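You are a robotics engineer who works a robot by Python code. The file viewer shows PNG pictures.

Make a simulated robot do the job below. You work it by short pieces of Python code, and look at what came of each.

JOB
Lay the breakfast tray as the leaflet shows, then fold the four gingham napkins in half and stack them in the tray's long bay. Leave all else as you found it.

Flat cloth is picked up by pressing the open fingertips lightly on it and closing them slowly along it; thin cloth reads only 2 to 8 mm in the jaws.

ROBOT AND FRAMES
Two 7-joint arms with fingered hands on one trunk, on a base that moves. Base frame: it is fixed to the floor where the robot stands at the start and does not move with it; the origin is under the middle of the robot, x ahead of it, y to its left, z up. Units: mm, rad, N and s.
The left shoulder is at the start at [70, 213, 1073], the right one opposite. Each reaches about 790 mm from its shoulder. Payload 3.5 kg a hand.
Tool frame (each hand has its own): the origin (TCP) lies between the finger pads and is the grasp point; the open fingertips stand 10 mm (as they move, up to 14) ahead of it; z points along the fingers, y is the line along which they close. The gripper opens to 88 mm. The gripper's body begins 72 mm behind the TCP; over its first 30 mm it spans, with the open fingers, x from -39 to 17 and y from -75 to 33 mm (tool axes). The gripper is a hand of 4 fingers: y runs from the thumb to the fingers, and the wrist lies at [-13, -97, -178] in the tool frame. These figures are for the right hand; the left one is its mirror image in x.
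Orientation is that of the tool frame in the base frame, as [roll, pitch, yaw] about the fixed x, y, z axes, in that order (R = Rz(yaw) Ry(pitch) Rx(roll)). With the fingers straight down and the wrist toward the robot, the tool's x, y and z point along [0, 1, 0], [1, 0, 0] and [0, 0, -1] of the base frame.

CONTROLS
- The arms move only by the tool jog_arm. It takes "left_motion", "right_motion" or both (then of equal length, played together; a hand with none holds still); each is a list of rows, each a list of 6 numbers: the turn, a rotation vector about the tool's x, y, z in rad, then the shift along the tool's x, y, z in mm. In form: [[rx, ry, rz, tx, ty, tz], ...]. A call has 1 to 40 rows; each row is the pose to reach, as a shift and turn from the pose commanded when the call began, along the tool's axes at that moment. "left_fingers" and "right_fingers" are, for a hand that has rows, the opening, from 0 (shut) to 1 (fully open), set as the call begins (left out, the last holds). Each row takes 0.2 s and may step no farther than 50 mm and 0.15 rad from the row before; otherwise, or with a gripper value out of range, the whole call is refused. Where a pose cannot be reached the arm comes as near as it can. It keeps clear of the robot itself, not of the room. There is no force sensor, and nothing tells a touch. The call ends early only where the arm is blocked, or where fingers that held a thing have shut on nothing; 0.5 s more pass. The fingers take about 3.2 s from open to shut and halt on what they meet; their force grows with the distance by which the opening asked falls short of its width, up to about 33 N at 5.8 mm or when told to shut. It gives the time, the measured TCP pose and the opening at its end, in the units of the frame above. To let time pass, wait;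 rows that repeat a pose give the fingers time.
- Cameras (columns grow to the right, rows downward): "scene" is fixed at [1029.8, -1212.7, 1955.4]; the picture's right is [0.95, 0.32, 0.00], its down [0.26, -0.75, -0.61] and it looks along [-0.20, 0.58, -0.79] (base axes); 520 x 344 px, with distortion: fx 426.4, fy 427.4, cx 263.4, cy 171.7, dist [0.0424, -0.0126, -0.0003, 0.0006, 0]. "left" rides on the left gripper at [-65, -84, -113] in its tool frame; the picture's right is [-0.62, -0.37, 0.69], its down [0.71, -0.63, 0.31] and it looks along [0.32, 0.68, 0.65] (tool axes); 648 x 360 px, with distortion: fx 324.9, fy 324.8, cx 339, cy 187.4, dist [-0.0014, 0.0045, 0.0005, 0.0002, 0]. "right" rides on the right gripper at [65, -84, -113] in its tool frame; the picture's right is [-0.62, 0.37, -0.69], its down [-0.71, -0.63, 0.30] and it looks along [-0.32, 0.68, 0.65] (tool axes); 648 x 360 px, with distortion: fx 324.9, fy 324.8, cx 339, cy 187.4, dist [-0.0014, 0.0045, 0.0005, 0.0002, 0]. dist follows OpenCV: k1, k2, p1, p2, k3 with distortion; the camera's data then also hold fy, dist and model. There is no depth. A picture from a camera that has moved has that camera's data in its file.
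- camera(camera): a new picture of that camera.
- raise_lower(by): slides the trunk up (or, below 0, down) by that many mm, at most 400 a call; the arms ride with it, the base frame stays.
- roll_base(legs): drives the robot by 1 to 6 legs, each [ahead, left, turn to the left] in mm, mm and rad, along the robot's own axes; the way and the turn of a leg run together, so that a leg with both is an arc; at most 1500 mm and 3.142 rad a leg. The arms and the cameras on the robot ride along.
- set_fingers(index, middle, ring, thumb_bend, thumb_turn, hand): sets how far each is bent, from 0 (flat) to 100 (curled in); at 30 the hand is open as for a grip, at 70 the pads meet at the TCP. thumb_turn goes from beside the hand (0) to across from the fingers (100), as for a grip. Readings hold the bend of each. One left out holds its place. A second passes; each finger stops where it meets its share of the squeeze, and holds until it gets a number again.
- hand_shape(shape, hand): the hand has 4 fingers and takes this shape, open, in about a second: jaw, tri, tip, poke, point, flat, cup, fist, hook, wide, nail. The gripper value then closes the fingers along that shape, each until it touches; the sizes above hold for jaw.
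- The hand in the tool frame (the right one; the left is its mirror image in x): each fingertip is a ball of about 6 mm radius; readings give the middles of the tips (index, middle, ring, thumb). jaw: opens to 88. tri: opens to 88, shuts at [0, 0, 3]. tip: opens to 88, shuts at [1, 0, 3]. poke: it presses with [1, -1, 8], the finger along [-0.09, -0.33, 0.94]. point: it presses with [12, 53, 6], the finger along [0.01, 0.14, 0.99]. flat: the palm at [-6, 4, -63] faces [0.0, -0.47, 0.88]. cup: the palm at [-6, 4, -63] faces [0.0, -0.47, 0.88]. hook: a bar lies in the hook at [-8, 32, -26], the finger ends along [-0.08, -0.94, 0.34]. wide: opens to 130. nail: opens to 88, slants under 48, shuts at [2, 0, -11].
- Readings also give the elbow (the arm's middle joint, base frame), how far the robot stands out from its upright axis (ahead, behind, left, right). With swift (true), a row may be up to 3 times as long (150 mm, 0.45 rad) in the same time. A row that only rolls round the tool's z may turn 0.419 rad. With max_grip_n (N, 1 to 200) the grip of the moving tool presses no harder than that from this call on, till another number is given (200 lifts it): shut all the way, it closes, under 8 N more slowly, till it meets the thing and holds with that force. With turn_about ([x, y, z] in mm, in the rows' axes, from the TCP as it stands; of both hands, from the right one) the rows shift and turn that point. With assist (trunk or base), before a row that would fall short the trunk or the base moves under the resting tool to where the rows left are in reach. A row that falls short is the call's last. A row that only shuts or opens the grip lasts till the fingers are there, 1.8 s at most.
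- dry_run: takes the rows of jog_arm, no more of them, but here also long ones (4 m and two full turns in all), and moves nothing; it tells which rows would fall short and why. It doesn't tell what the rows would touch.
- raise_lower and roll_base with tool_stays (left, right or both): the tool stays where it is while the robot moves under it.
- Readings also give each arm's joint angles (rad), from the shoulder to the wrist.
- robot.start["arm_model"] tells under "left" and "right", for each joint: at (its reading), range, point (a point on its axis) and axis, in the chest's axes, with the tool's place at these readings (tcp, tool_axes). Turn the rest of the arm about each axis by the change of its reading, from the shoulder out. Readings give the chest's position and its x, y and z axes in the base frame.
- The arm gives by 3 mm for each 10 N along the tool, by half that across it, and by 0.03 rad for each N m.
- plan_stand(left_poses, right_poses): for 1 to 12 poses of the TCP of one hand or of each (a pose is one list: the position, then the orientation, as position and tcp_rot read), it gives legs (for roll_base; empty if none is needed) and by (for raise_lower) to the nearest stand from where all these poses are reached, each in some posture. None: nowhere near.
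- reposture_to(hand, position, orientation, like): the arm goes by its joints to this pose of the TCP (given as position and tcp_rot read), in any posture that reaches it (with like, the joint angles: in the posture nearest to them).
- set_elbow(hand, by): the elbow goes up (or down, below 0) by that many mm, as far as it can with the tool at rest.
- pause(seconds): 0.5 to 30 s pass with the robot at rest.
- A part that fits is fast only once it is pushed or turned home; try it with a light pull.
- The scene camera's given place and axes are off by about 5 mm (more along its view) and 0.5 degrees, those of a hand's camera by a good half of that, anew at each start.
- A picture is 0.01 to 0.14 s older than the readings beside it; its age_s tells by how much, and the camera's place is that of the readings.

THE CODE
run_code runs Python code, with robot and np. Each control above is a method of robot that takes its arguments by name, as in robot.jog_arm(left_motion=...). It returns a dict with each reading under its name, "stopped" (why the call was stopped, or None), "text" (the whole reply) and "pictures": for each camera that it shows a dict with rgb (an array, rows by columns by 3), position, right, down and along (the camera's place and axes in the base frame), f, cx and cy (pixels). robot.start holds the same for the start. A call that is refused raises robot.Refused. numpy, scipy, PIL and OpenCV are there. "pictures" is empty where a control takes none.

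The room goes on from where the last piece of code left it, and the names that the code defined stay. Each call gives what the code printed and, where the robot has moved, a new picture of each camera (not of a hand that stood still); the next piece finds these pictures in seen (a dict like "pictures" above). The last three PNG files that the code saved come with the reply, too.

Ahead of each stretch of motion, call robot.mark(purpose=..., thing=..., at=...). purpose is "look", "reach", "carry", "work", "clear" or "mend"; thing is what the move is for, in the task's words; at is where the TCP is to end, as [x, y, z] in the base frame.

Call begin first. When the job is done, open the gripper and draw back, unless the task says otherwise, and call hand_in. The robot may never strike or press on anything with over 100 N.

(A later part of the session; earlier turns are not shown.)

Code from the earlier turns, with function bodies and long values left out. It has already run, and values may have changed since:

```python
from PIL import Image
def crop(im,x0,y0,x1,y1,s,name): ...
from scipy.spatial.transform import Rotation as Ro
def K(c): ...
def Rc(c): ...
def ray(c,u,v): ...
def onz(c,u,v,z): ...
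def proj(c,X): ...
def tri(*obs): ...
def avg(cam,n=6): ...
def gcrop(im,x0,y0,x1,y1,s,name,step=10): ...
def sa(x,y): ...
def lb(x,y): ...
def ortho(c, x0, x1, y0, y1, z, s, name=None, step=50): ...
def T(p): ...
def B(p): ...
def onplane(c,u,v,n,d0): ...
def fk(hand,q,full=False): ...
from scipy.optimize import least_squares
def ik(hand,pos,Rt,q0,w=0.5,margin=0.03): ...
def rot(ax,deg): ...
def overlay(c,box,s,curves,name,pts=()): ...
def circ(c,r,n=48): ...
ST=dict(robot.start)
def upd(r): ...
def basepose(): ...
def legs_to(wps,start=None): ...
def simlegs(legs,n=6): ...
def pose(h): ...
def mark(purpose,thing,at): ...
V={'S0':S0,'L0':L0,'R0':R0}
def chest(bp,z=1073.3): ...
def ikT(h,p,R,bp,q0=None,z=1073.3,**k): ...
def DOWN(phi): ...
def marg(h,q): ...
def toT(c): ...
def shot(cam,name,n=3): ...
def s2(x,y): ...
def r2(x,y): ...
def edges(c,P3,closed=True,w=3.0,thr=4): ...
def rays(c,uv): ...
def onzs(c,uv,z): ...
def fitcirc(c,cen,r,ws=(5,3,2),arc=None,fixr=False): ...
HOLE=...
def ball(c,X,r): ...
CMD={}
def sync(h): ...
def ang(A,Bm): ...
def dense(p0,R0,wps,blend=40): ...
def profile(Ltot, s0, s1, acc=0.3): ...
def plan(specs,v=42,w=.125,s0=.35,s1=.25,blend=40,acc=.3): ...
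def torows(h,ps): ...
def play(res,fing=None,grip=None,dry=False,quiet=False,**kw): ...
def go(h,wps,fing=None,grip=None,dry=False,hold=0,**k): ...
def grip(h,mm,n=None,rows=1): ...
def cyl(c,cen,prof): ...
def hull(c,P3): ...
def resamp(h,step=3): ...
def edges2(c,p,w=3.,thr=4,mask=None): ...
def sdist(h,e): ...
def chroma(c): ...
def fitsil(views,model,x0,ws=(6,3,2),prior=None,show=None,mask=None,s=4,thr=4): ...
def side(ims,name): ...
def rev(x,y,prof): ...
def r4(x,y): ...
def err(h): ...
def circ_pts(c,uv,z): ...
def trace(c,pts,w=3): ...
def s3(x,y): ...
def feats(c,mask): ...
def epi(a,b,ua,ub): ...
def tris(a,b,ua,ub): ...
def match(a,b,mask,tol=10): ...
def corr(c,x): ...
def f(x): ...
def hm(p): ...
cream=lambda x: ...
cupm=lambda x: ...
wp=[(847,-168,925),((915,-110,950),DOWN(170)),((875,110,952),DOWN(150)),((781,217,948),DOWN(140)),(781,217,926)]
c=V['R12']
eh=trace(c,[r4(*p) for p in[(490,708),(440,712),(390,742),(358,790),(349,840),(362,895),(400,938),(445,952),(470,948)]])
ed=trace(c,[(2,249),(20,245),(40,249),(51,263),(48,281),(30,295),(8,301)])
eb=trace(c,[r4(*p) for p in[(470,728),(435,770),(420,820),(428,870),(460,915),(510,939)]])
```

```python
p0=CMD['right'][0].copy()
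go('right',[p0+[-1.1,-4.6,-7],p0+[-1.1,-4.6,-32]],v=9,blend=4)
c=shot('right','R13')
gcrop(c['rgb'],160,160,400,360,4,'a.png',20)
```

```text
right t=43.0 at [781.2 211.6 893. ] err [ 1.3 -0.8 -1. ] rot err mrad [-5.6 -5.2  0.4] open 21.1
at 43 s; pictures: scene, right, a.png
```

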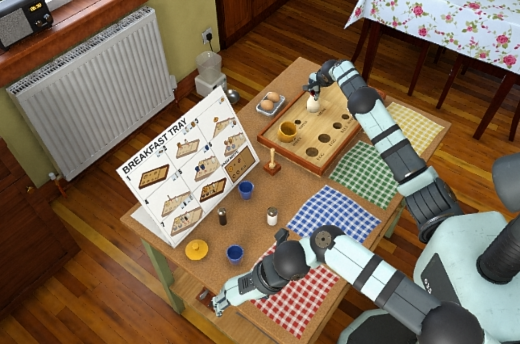

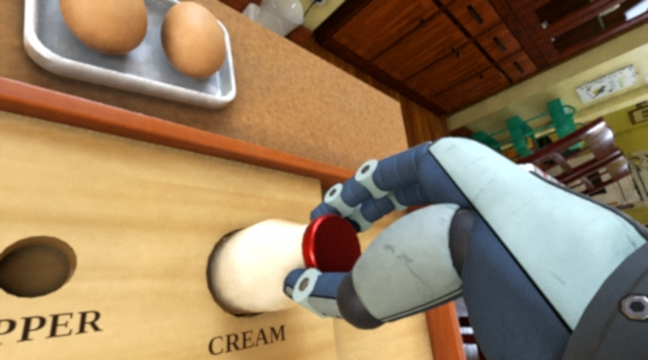

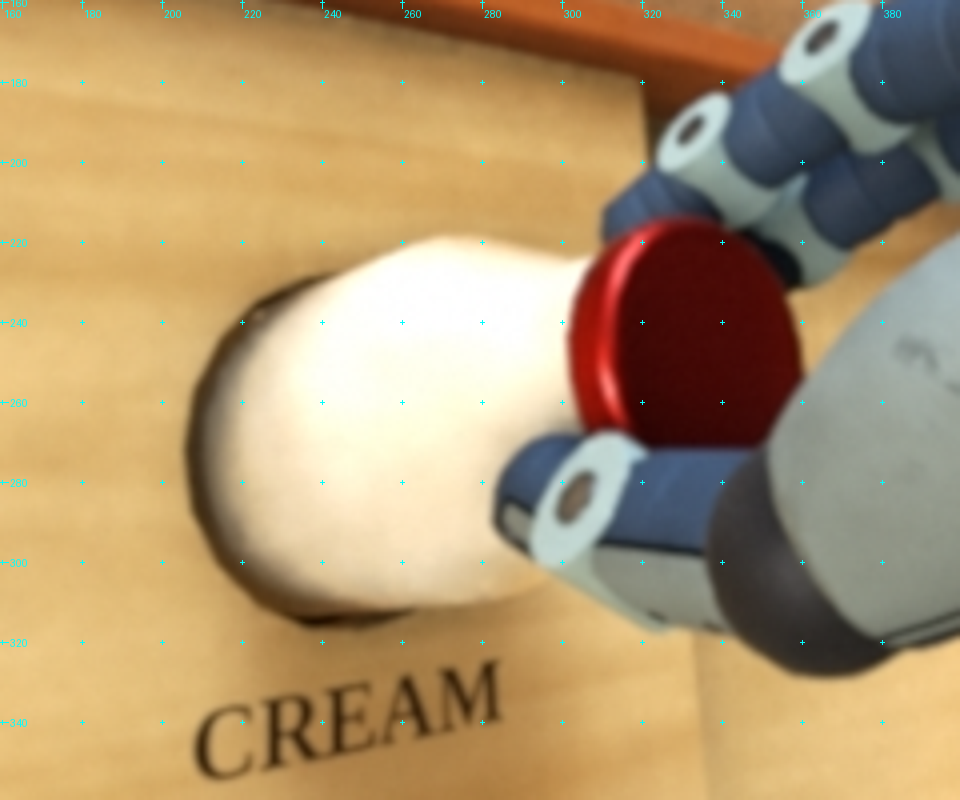

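```python
print(onz(V['R3'],*r2(674,80),826),onz(V['R3'],*r2(649,110),802))
mark('clear','cream bottle',[781,212,940])
grip('right',48)
mark('reach','honey pot lid',[821,-484,818])
wp=[(781,212,965),((815,-150,975),DOWN(170)),((819,-484,935),DOWN(200)),(819,-484,862)]
go('right',wp,blend=[45,150,60],v=48,dry=True)
go('right',wp,blend=[45,150,60],v=48)
c=shot('right','R14')
gcrop(c['rgb'],60,0,460,360,3,'a.png',20)
```

```text
[ 817.6 -494.3  826. ] [ 818.9 -491.7  802. ]
right t=44.6 at [781.4 212.1 890.8] err [ 1.5 -0.3 -3.2] rot err mrad [-6.3 -5.9  0.4] open 49.1
20 rows: every row is in reach
right fingertips at the last pose, as now bent (base frame): [[608.0, -718.0, 861.0], [607.0, -704.0, 862.0], [643.0, -687.0, 912.0], [669.0, -708.0, 862.0]]
right t=49.0 at [ 821.7 -484.8  864.4] err [ 2.7 -0.8  2.4] rot err mrad [-8.7 -2.5  1.2] open 49.3
at 49 s; pictures: scene, right, a.png
```

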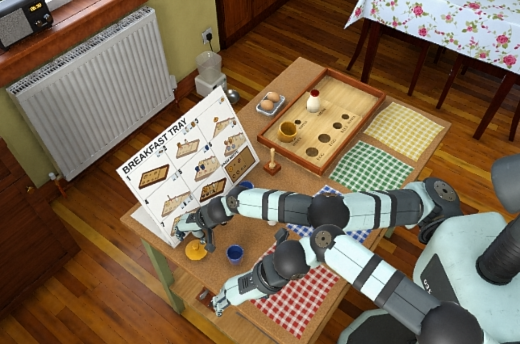

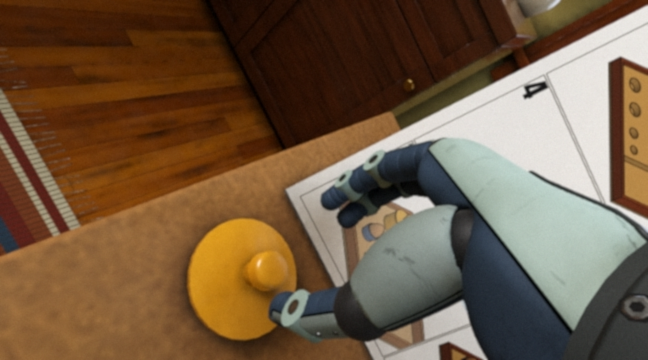

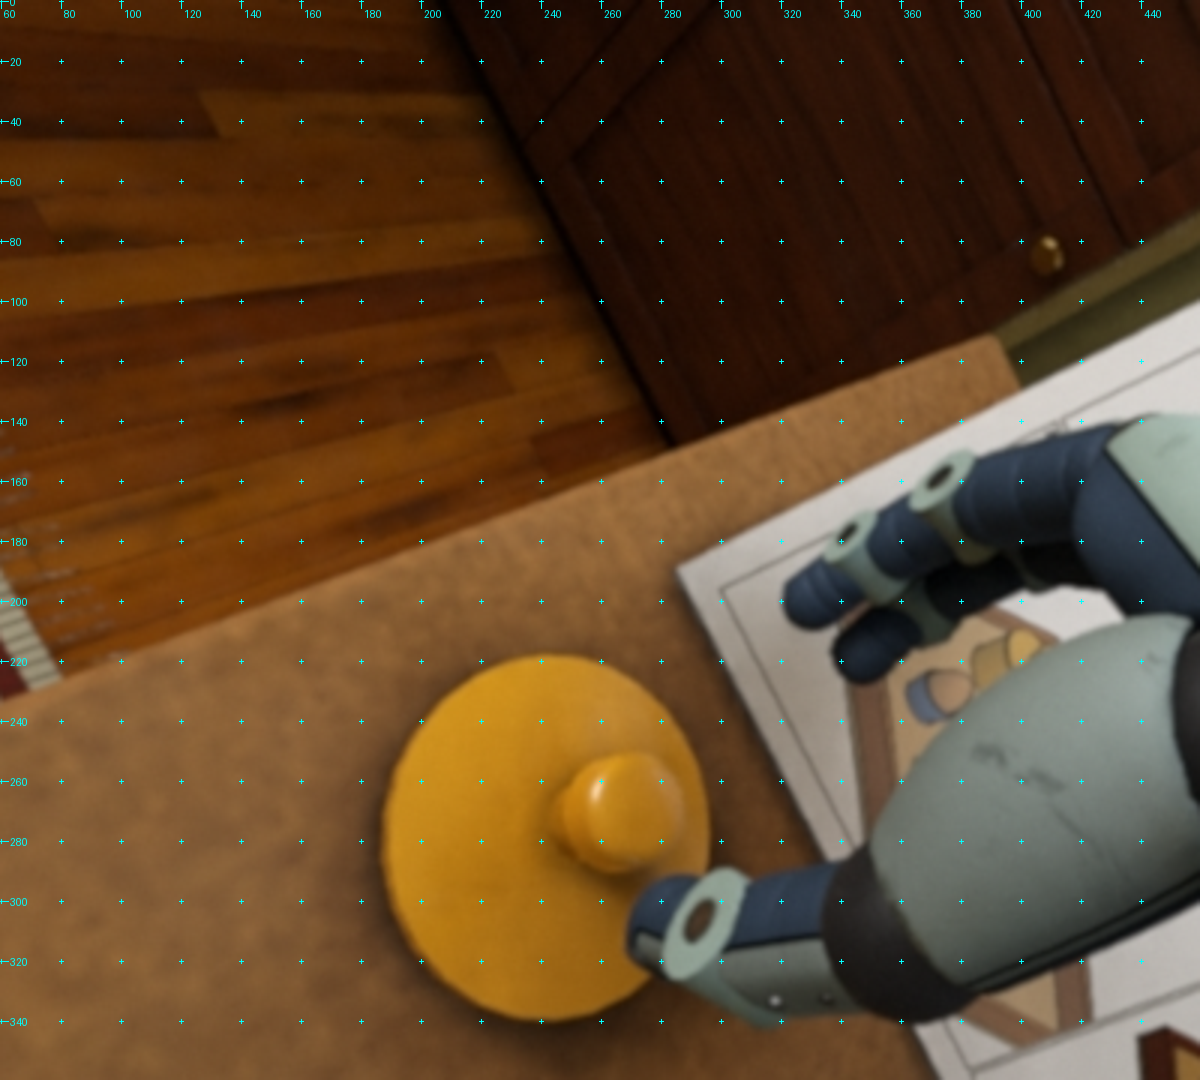

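```python
c=V['R14']
e=trace(c,[r4(*p) for p in[(630,995),(560,1021),(480,1005),(410,935),(383,850),(405,750),(470,678),(550,654),(630,680),(690,750),(710,840)]])
for z in(800,804,808,812): print('disc',z,circ_pts(c,e,z))
ek=trace(c,[r4(*p) for p in[(590,865),(563,820),(575,780),(605,756),(645,753),(675,780),(684,815),(665,855),(630,872)]],2)
for z in(818,822,826,830): print('knob',z,circ_pts(c,ek,z))
print(fitcirc(V['S0'],[828,-484,809],34,ws=(2,1.5))[:3])
for z in (802,806,810): print(fitcirc(V['R3'],[*onz(V['R3'],*r2(649,110),z)[:2],z],34,ws=(3,2))[:3])
def r5(x,y): return (160+x/5-.5,140+y/5-.5)
print('leaflet corner',tri((V['R14'],*r4(676,570)),(V['R3'],*r2(724,106))))
gcrop(c['rgb'],180,205,310,350,8,'a.png',10)
gcrop(V['R3']['rgb'],228,10,292,78,14,'b.png',10)
```

```text
disc 800 (array([ 826.7, -482.4,   34.4]), np.float64(0.12448322572713622))
disc 804 (array([ 828.9, -483.2,   33.6]), np.float64(0.1221089174517509))
disc 808 (array([ 831. , -483.9,   32.9]), np.float64(0.11972166938818063))
disc 812 (array([ 833.2, -484.7,   32.1]), np.float64(0.11732007916091547))
knob 818 (array([ 825. , -480.6,   12.6]), np.float64(0.40682554701116125))
knob 822 (array([ 827.4, -481.5,   12.3]), np.float64(0.39334128118302303))
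knob 826 (array([ 829.8, -482.3,   12. ]), np.float64(0.3801197136818377))
knob 830 (array([ 832.3, -483.2,   11.7]), np.float64(0.3669425106191593))
(array([ 829.6, -483.4,  809. ]), np.float64(33.73391299184518), np.float64(0.24171231050736708))
(array([ 817.1, -492.8,  802. ]), np.float64(34.91963492504294), np.float64(0.36851883342690783))
(array([ 820.1, -488.6,  806. ]), np.float64(34.469937840573174), np.float64(0.3645632422562173))
(array([ 823. , -484.3,  810. ]), np.float64(34.02024625670705), np.float64(0.3607656121136671))
leaflet corner (array([ 768.5, -517. ,  802.4]), [3.9766963521530427, 3.9766963521530765])
at 49 s; pictures: a.png, b.png
```

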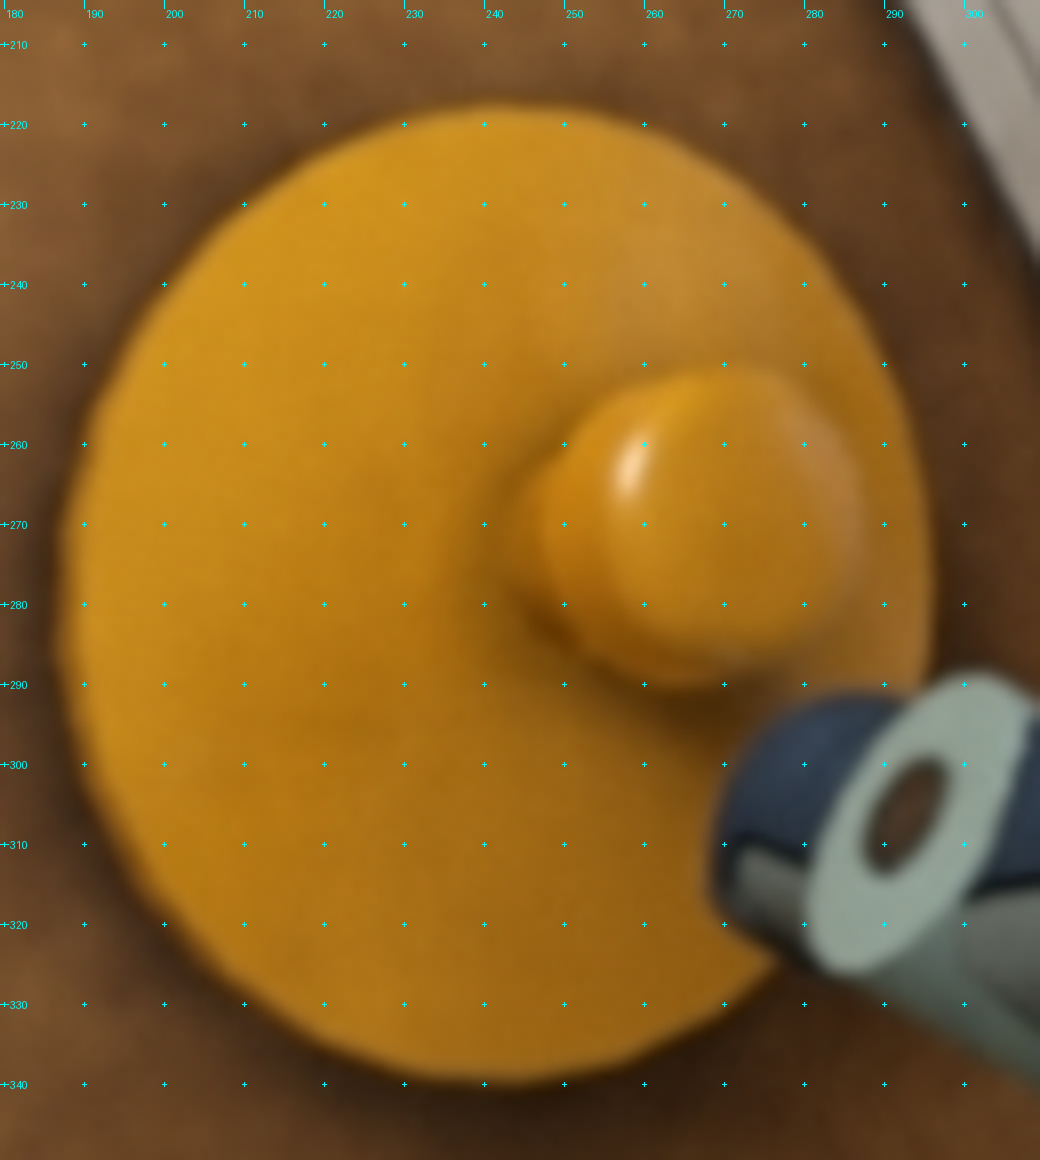

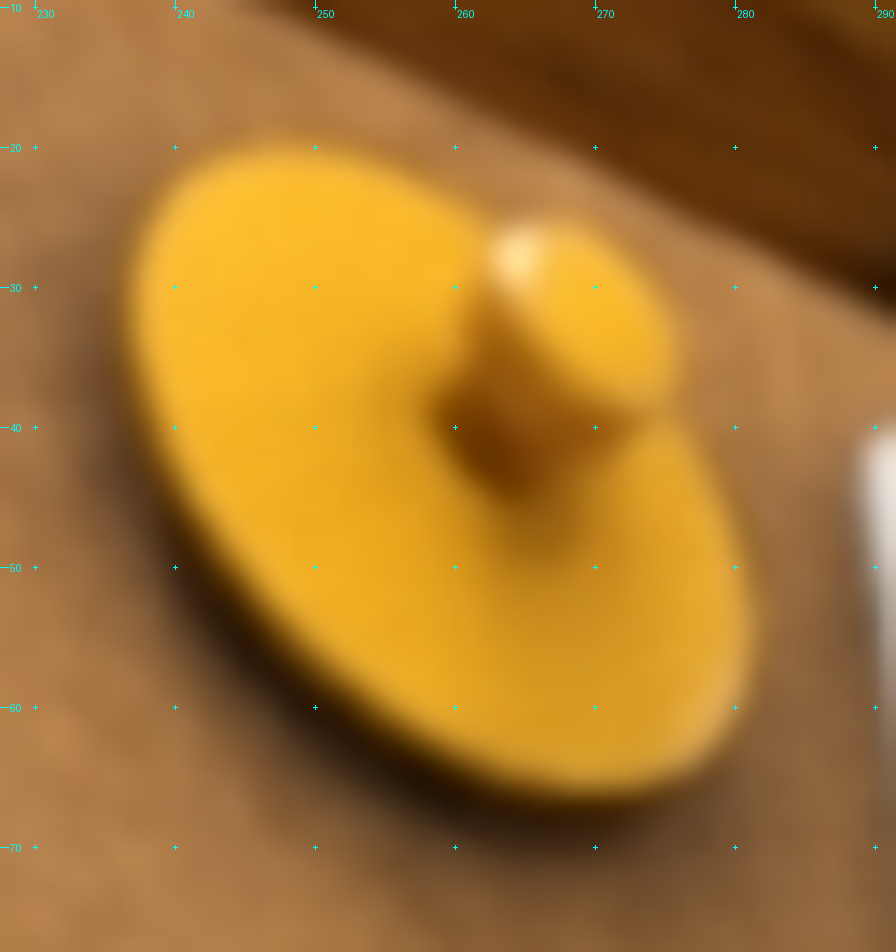

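```python
def tcp_for(obj,R): return np.array(obj,float)+0.3*R[:,0]+1.4*R[:,1]
t=tcp_for([829.7,-483.5,827],DOWN(200))-err('right')
go('right',[t+[0,0,18],t],v=18,blend=10,fing=40)
grip('right',5,10)
print(ST['right_fingertips'],ST['right_bend'])
c=shot('right','R15')
gcrop(c['rgb'],200,150,420,360,4,'a.png',20)
```

```text
right t=50.4 at [ 828.3 -485.1  827.9] err [ 2.5 -1.7  3.3] rot err mrad [-9.8 -5.3  0.2] open 39.4
right t=51.9 at [ 828.3 -484.8  827.8] err [ 2.5 -1.3  3.2] rot err mrad [-7.9 -4.6  0.2] open 14.7
[[6.7, 12.1, 3.3], [-7.4, 12.4, 2.7], [-21.8, -5.9, -51.2], [-0.3, -14.6, 1.5]] [65.0, 64.0, 98.0, 63.0, 100.0]
at 52 s; pictures: scene, right, a.png
```

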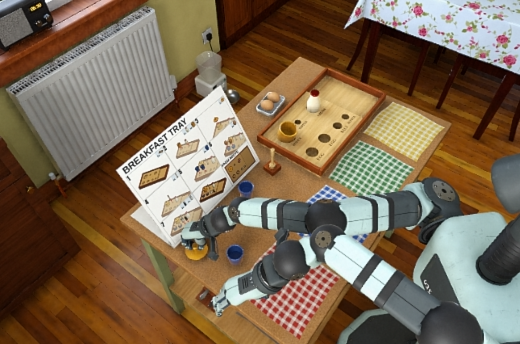

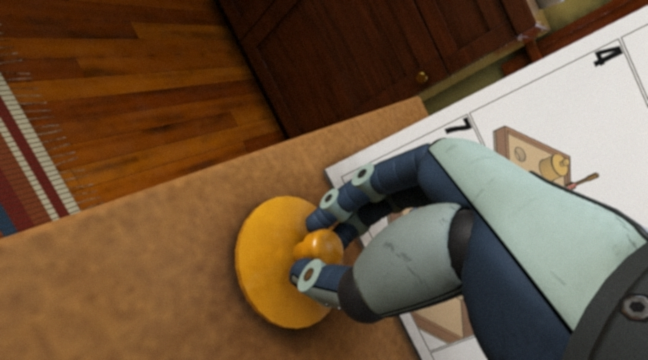

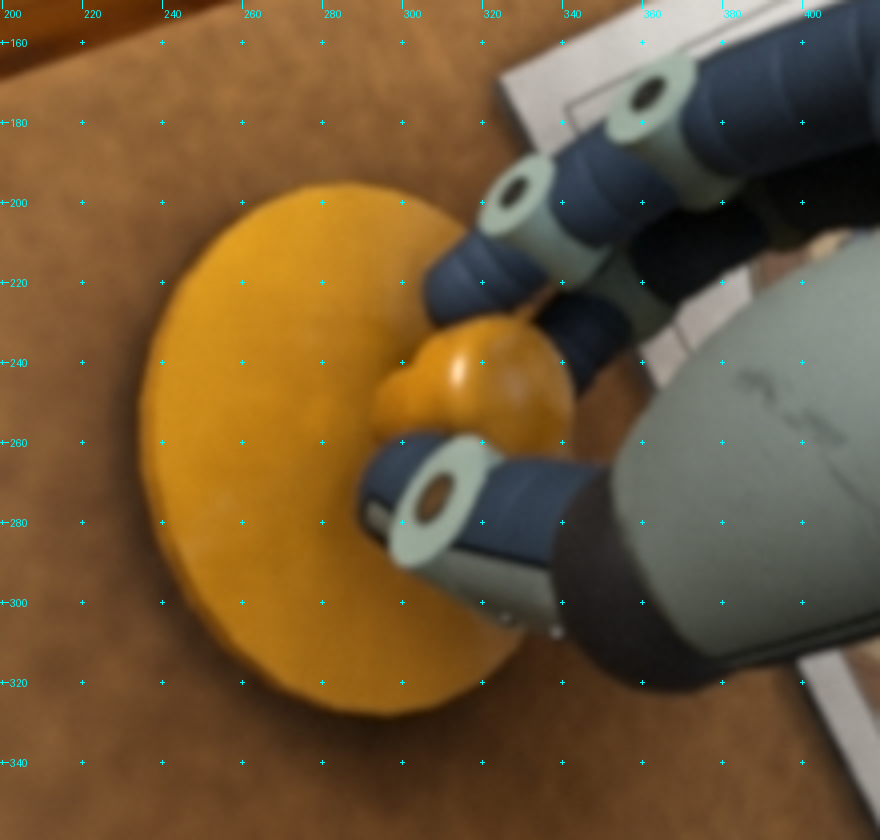

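```python
mark('carry','honey pot lid',[781,39,889])
wp=[(828,-484,930),((825,-200,970),DOWN(180)),((778,39,965),DOWN(160)),(778,40,914)]
go('right',wp,blend=[60,100,35],v=46)
c=shot('right','R16')
gcrop(c['rgb'],160,150,400,360,5,'a.png',20)
```

```text
right t=55.8 at [780.4  40.  911.9] err [ 2.4  0.  -2.1] rot err mrad [-4.1 -5.5 -1.7] open 14.6
at 56 s; pictures: scene, right, a.png
```

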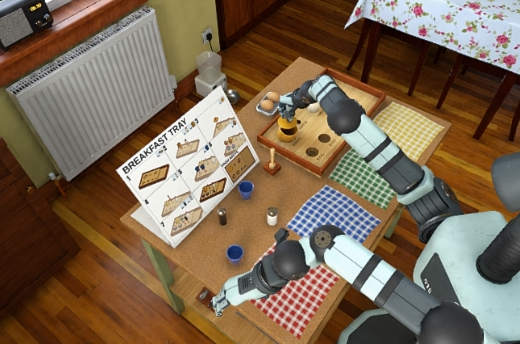

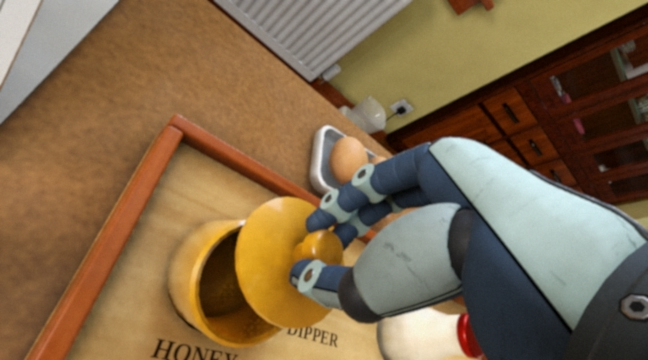

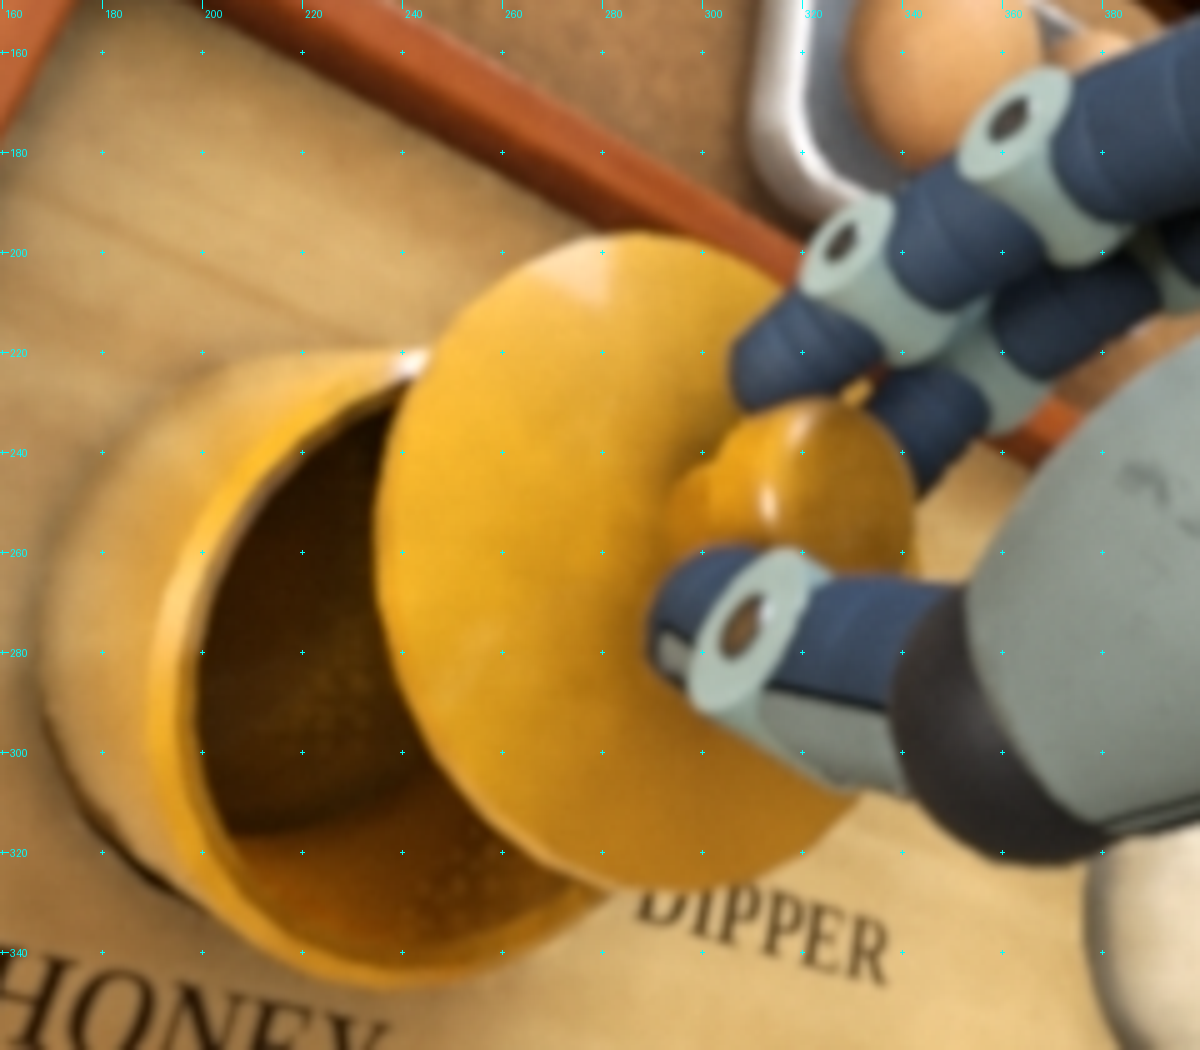

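```python
c=V['R16']
def q(x,y): return (160+x/5-.5,150+y/5-.5)
e=trace(c,[q(*p) for p in[(385,408),(310,455),(240,540),(200,640),(200,760),(240,865)]],2)
e2=trace(c,[q(*p) for p in[(310,945),(370,968),(450,965),(520,935),(575,895)]],1.5)
for z in(860,863,866): print('pot inner',z,circ_pts(c,np.vstack([e,e2]),z))
e=trace(c,[q(*p) for p in[(780,275),(700,240),(620,232),(520,265),(440,345),(390,440),(375,540),(395,670),(460,790),(560,868),(680,892),(770,870),(850,810)]],2)
for z in(886,889,892): print('lid',z,circ_pts(c,e,z))
def fit3d(c,uv,x0,r):
    def f(x):
        n=np.array([x[3]/100,x[4]/100,1]);n/=np.linalg.norm(n);d=rays(c,uv);X=c['position']+d*((x[:3]-c['position'])@n/(d@n))[:,None]
        return np.linalg.norm(X-x[:3],axis=1)-r
    return least_squares(f,[*x0,0,0],loss='cauchy',f_scale=.3).x
print(fit3d(c,e,[782,39,889],33.3))
```

```text
pot inner 860 (array([793.6,  36.5,  29.1]), np.float64(0.1281855097540472))
pot inner 863 (array([794.4,  34.9,  28.5]), np.float64(0.1263022818543007))
pot inner 866 (array([795.1,  33.4,  28. ]), np.float64(0.12626730733543567))
lid 886 (array([780.7,  43.2,  34.1]), np.float64(0.1835105379659865))
lid 889 (array([781.9,  41.2,  33.3]), np.float64(0.18107284957071812))
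lid 892 (array([783. ,  39.2,  32.6]), np.float64(0.17858560349737473))
[781.5  42.1 888.6   2.3  -5.6]
at 56 s; pictures: none, as the robot has not moved
```

```python
S1=shot('scene','S1',5)
for k in('egg1','egg2','salt','pepper'):
    c0,r=HOLE[k];f0=fitcirc(V['S0'],[*c0,826],r,ws=(2,1.5));f1=fitcirc(S1,[*c0,826],r,ws=(2,1.5));print(k,f0[0],f1[0])
print('corner',onz(V['R6'],*r4(430,261),831),onz(V['R9'],238,67.5,831),onz(V['R16'],175,114,831))
print(ST['right_joint angles'],basepose())
side([Image.fromarray(x['rgb'][60:180,250:390]).resize((700,600),Image.BICUBIC) for x in(V['S0'],S1)],'a.png')
overlay(c,(140,150,400,360),4,[circ([781.5,39,864.5],27.8),circ([781.5,39,864.5],32),circ([781.3,39,820],34.5),circ([794.8,34,864.5],27.8)],'b.png')
for k in('R6','R9','R16'): print(k,V[k]['tool'][0],V[k]['position'],(V[k]['position']-V[k]['tool'][0])@V[k]['tool'][1],np.round(V[k]['along'],4).tolist())
```

```text
egg1 [906.4  30.8 826. ] [908.1  30.  826. ]
egg2 [907.3 111.2 826. ] [908.5 110.3 826. ]
salt [914.3 191.9 826. ] [922.2 195.9 826. ]
pepper [914.8 249.7 826. ] [922.9 246.7 826. ]
corner [698.4 -30.7 831. ] [699.4 -29.6 831. ] [702.1 -33.6 831. ]
[2.285, 0.503, -1.293, 1.471, -0.606, -0.113, 0.471] [1523.6 -220.7 -134.3]
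R6 [787.9  39.5 887.2] [ 844.   -48.3 1001. ] [  64.6  -83.3 -112.7] [-0.5296, 0.5302, -0.6621]
R9 [780.1  34.4 848.3] [836.3 -53.5 962.2] [  64.6  -83.6 -112.6] [-0.5293, 0.5298, -0.6626]
R16 [780.4  40.  911.9] [ 835.9  -48.9 1025.6] [  64.7  -83.4 -113. ] [-0.5257, 0.5361, -0.6605]
at 56 s; pictures: a.png, b.png
```

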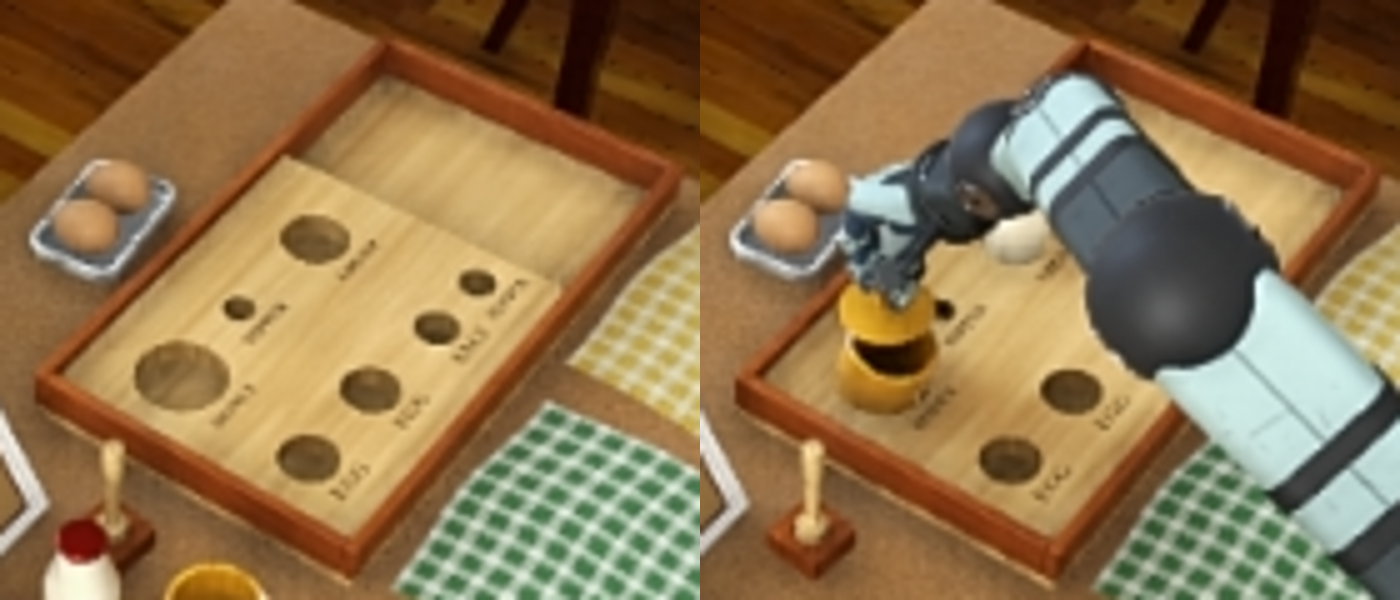

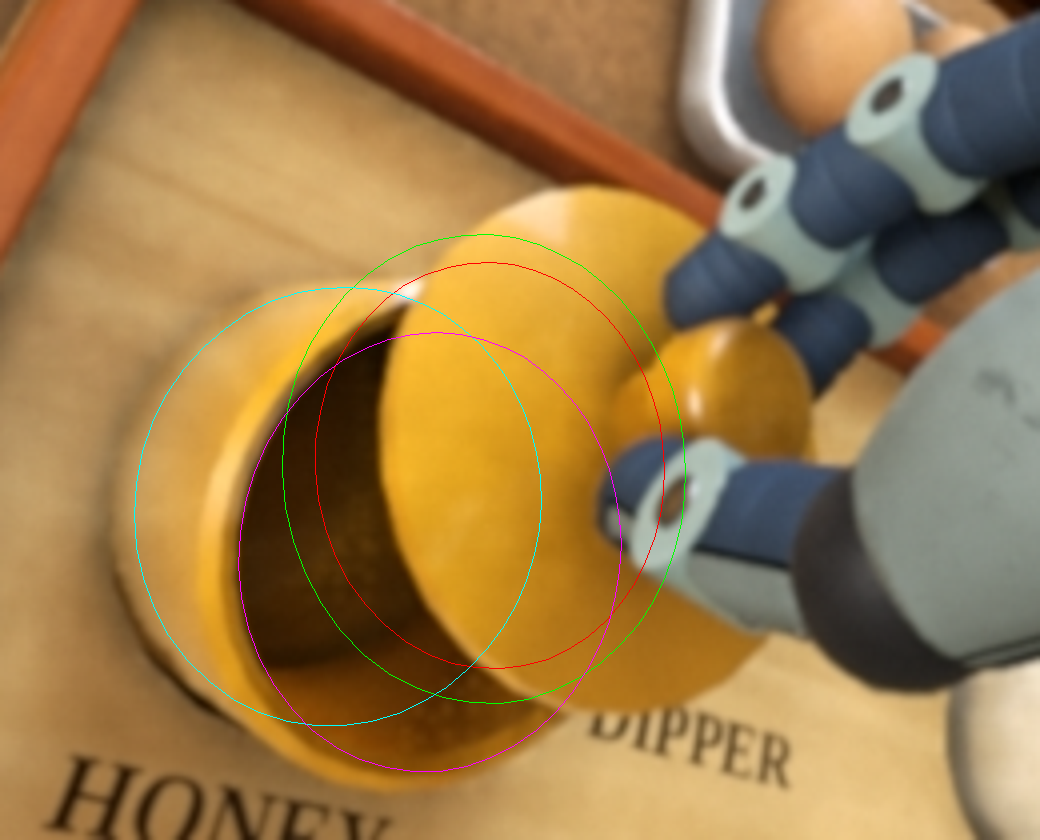

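```python
c=V['R16']
e=trace(c,[q(*p) for p in[(385,408),(310,455),(240,540),(200,640),(200,760),(240,865)]],2)
ei=np.vstack([e,e2]);print(fit3d(c,ei,[794,35,865],27.8))
def potm(x):
    Rr=Ro.from_rotvec([-x[4]/100,x[3]/100,0]).as_matrix()
    f=lambda P3:P3@Rr.T+x[:3]
    return [f(rev(0,0,[(-1.5,32),(0,30.5),(-58,32),(-62,29)])),f(rev(0,0,[(0,27.8)]))]
x=fit3d(c,ei,[794,35,865],27.8)
cv=[]
for xx in ([794,35,868,12,-2],):
    Rr=Ro.from_rotvec([-xx[4]/100,xx[3]/100,0]).as_matrix()
    cv=[circ([0,0,z],r)@Rr.T+xx[:3] for z,r in[(0,27.8),(0,32),(-44,32),(-62,30)]]
overlay(c,(140,190,330,360),6,cv,'a.png')
gcrop(S1['rgb'],268,100,305,146,20,'b.png',5)
gcrop(V['R10']['rgb'],360,290,500,360,8,'c.png',10)
```

```text
[796.   30.6 870.9   6.   10.2]
at 56 s; pictures: a.png, b.png, c.png
```

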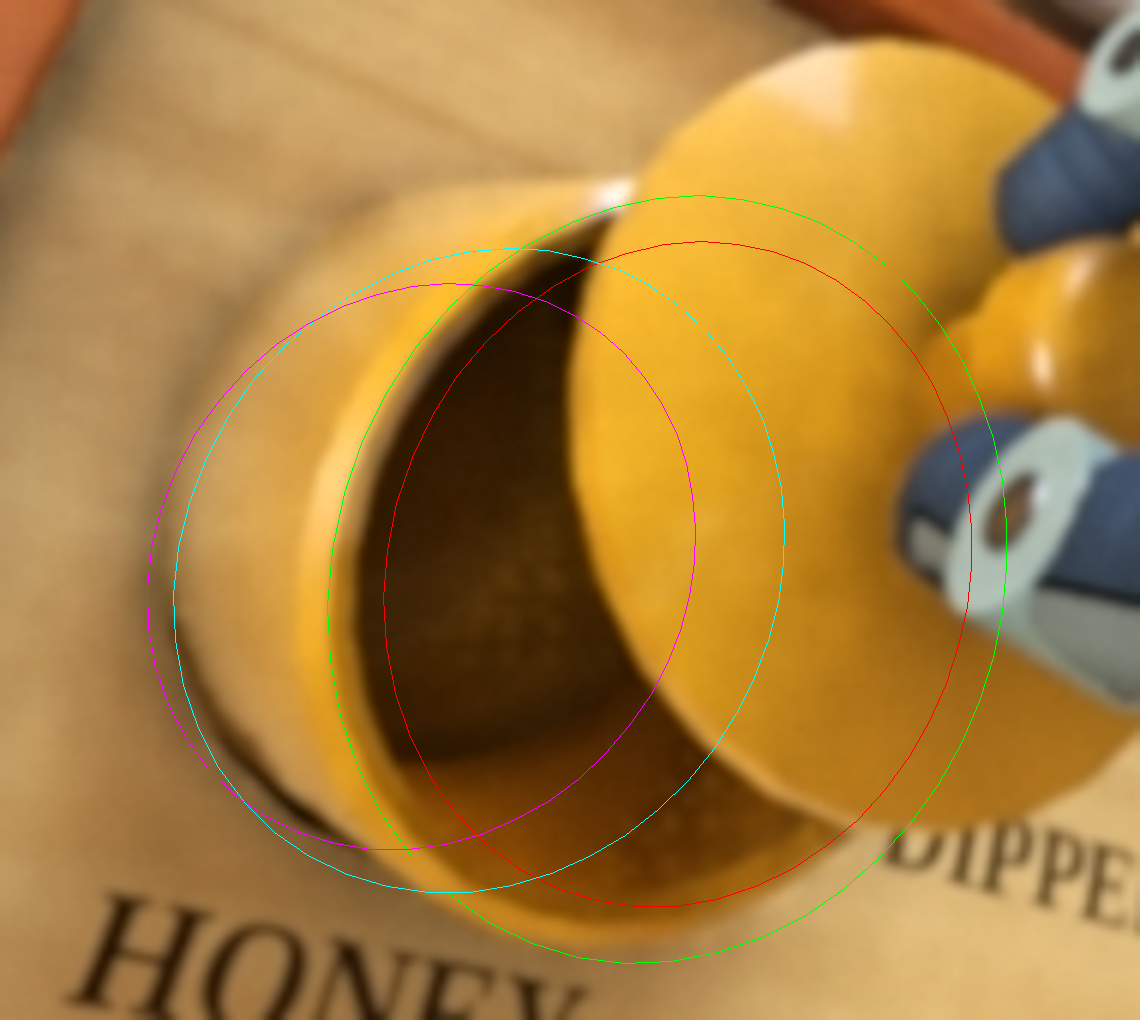

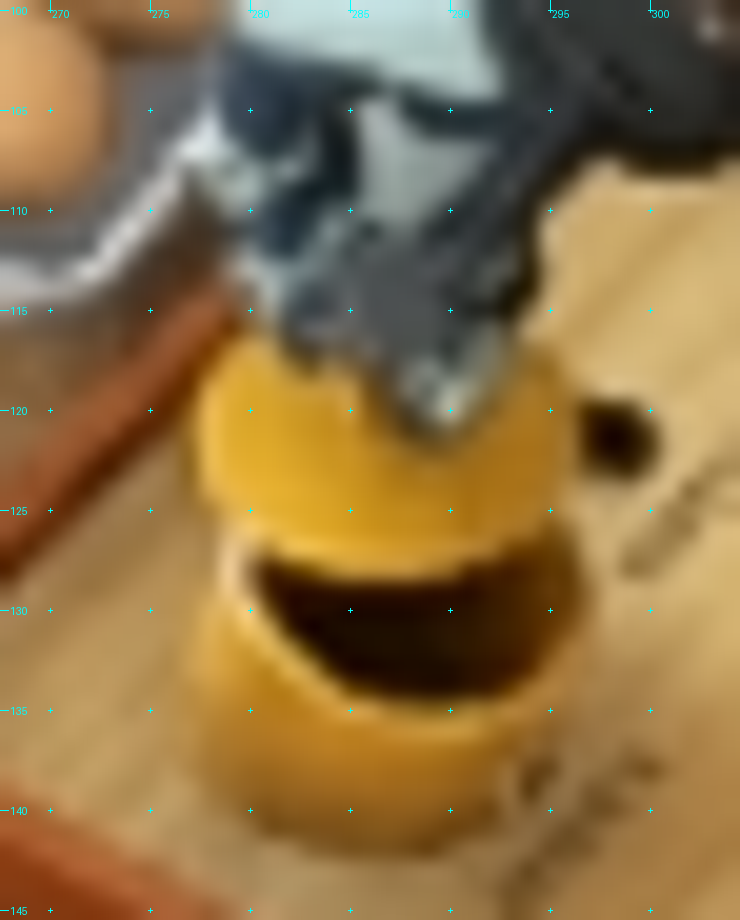

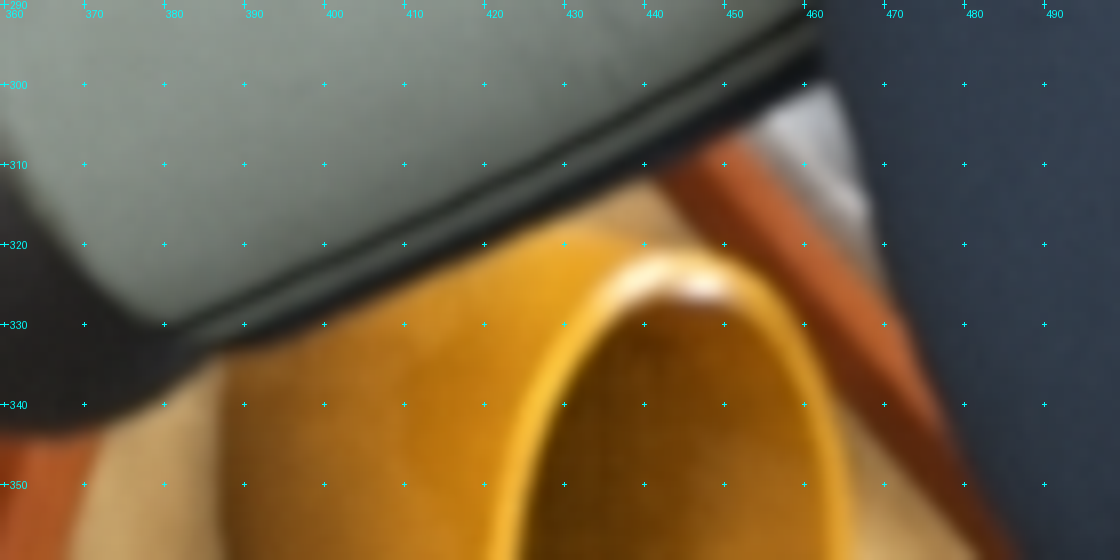

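```python
def pose_pts(x,P3): return P3@Ro.from_rotvec([-np.radians(x[4]),np.radians(x[3]),0]).as_matrix().T+x[:3]
def a6(x,y): return (140+x/6-.5,190+y/6-.5)
outer16=trace(V['R16'],[a6(*p) for p in[(390,880),(470,922),(560,945),(660,935),(760,893),(840,835)]],2)
top16=trace(V['R16'],[a6(*p) for p in[(610,180),(530,180),(450,182)]],2)
inner16=trace(V['R16'],[a6(*p) for p in[(600,220),(500,280),(410,390),(362,510),(358,640),(385,745)]],2)
def c8(x,y): return (360+x/8-.5,290+y/8-.5)
in10=trace(V['R10'],[c8(*p) for p in[(520,545),(540,440),(590,345),(670,297),(750,315),(805,390),(830,500)]],2)
out10=trace(V['R10'],[c8(*p) for p in[(600,232),(690,255),(770,280),(825,360),(850,460),(855,540)]],2)
body=rev(0,0,[(-1.5,32),(0,30.5),(-58,32),(-62,29)]);inn=rev(0,0,[(0,27.8)])
def f(x):
    x2=x.copy();x2[:3]+=x[5:8]
    return np.r_[sdist(hull(V['R16'],pose_pts(x,body)),np.vstack([outer16,top16])),sdist(hull(V['R16'],pose_pts(x,inn)),inner16),
      sdist(hull(V['R10'],pose_pts(x2,body)),out10),sdist(hull(V['R10'],pose_pts(x2,inn)),in10),x[5:8]*.5]
s=least_squares(f,[796,31,868,15,-5,0,0,0],loss='soft_l1',jac=lambda x:np.stack([(f(x+d)-f(x-d))/.1 for d in np.eye(len(x))*.05],1));x=s.x;print(x,np.median(abs(s.fun)))
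cv=lambda x:[pose_pts(x,circ([0,0,z],r)) for z,r in[(0,27.8),(-1,32),(-58,32),(-62,29)]]
a=overlay(V['R16'],(140,190,330,360),4,cv(x)+[circ([784.5,36,820],34.5)],None)
b=overlay(S1,(268,100,305,146),15,cv(x+[7,5,6,0,0,0,0,0])+[circ([792,41,826],34.5)],None)
side([a,b],'a.png');print(pose_pts(x,np.array([[0,0,-62.],[30,0,-62],[-30,0,-62],[0,0,-40]])))
```

```text
[794.1  31.2 871.5  12.8  -0.2   4.1  -2.4  -3.9] 0.38448622072473015
[[780.4  31.4 811. ]
 [809.7  31.4 804.4]
 [751.2  31.4 817.6]
 [785.3  31.3 832.5]]
at 56 s; pictures: a.png
```

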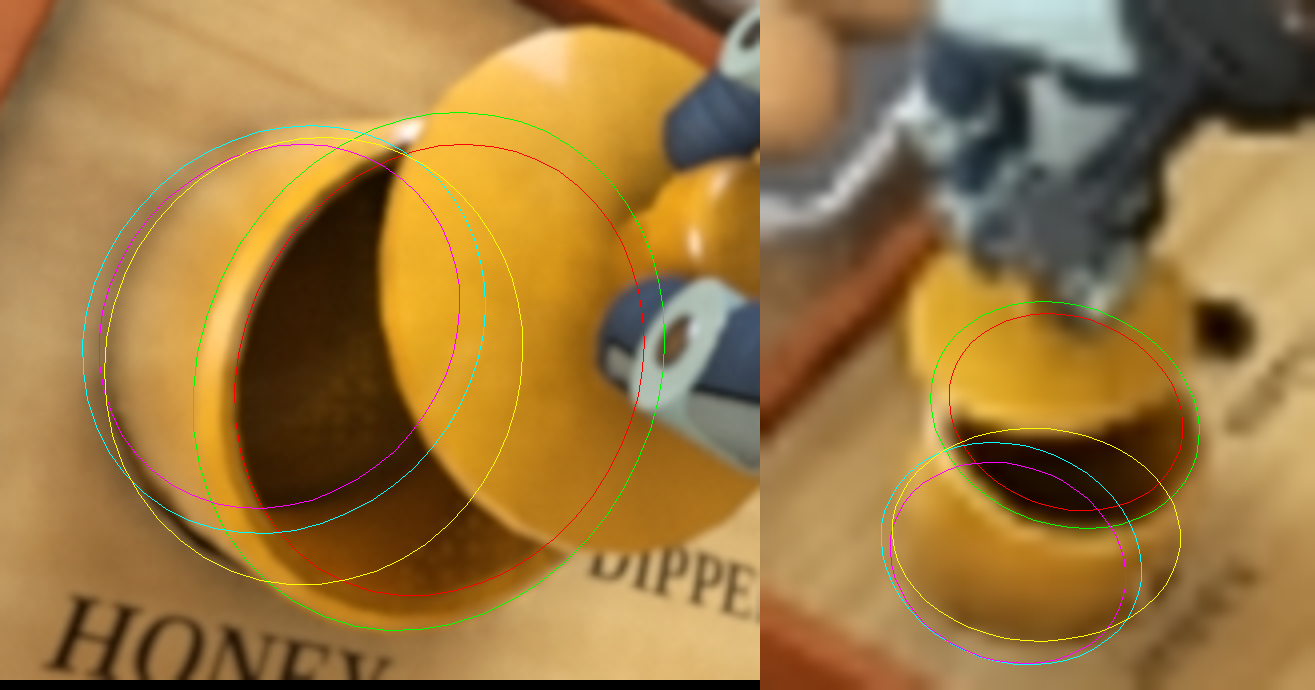

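```python
mark('mend','honey pot (set upright with its lid)',[783,33,889])
p0=CMD['right'][0].copy()
go('right',[p0+[13.5,-9.5,0],p0+[13.5,-9.5,-8],p0+[7,-8.5,-14]],v=7,blend=3)
c=shot('right','R17');S=shot('scene','S2',3)
side([Image.fromarray(c['rgb'][170:360,160:380]).resize((880,760),Image.BICUBIC),Image.fromarray(S['rgb'][100:150,265:310]).resize((675,750),Image.BICUBIC)],'a.png')
```

```text
right t=57.5 at [787.7  31.5 898.8] err [ 2.7  0.  -1.2] rot err mrad [-4.1 -5.5 -1.7] open 14.6
at 58 s; pictures: scene, right, a.png
```

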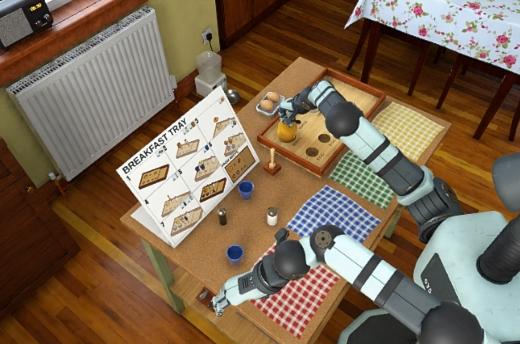

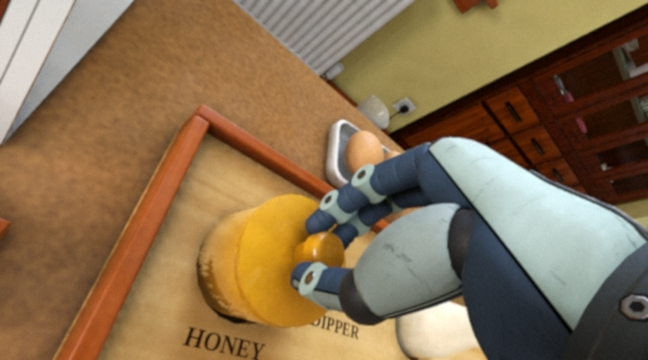

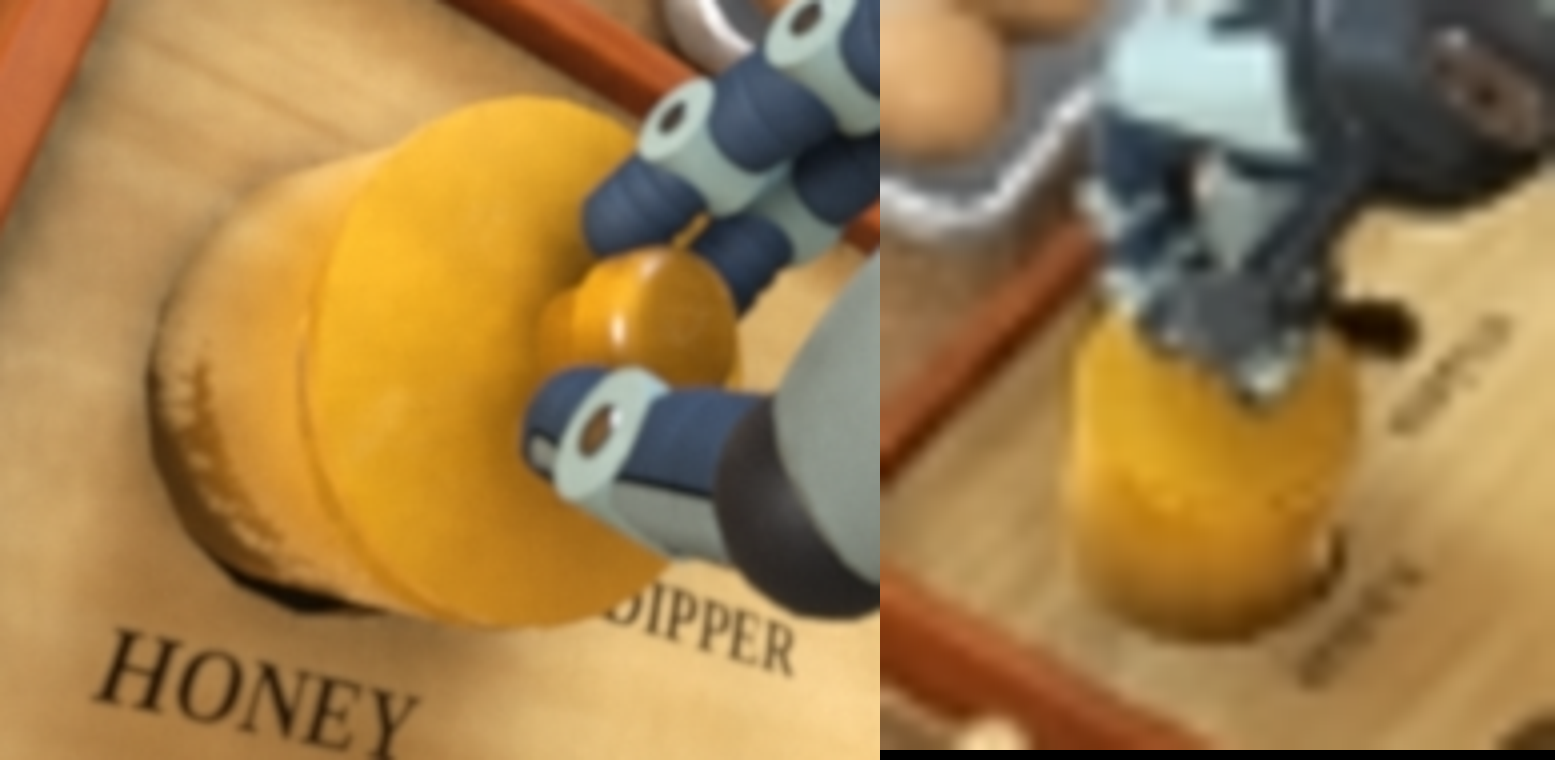

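```python
c=V['R17']
def q(x,y): return (160+x/4-.5,170+y/4-.5)
eh=trace(c,[q(*p) for p in[(155,320),(147,385),(160,460),(195,535),(240,580),(310,612),(370,614)]],2)
for z in(818,821,824): print('hole',z,circ_pts(c,eh,z))
e=trace(c,[q(*p) for p in[(620,125),(540,95),(450,110),(380,165),(330,260),(312,370),(335,480),(400,570),(500,625),(590,615),(660,570)]],2)
print('lid',fit3d(c,e,[788,33,877],33.3))
gcrop(c['rgb'],180,185,320,340,8,'a.png',10)
```

```text
hole 818 (array([782.8,  37.5,  34.8]), np.float64(0.12475418955463269))
hole 821 (array([783.8,  36. ,  34.3]), np.float64(0.12282968735231847))
hole 824 (array([784.7,  34.5,  33.7]), np.float64(0.12090575697092376))
lid [788.2  33.4 876.3  10.8  -1.9]
at 58 s; pictures: a.png
```

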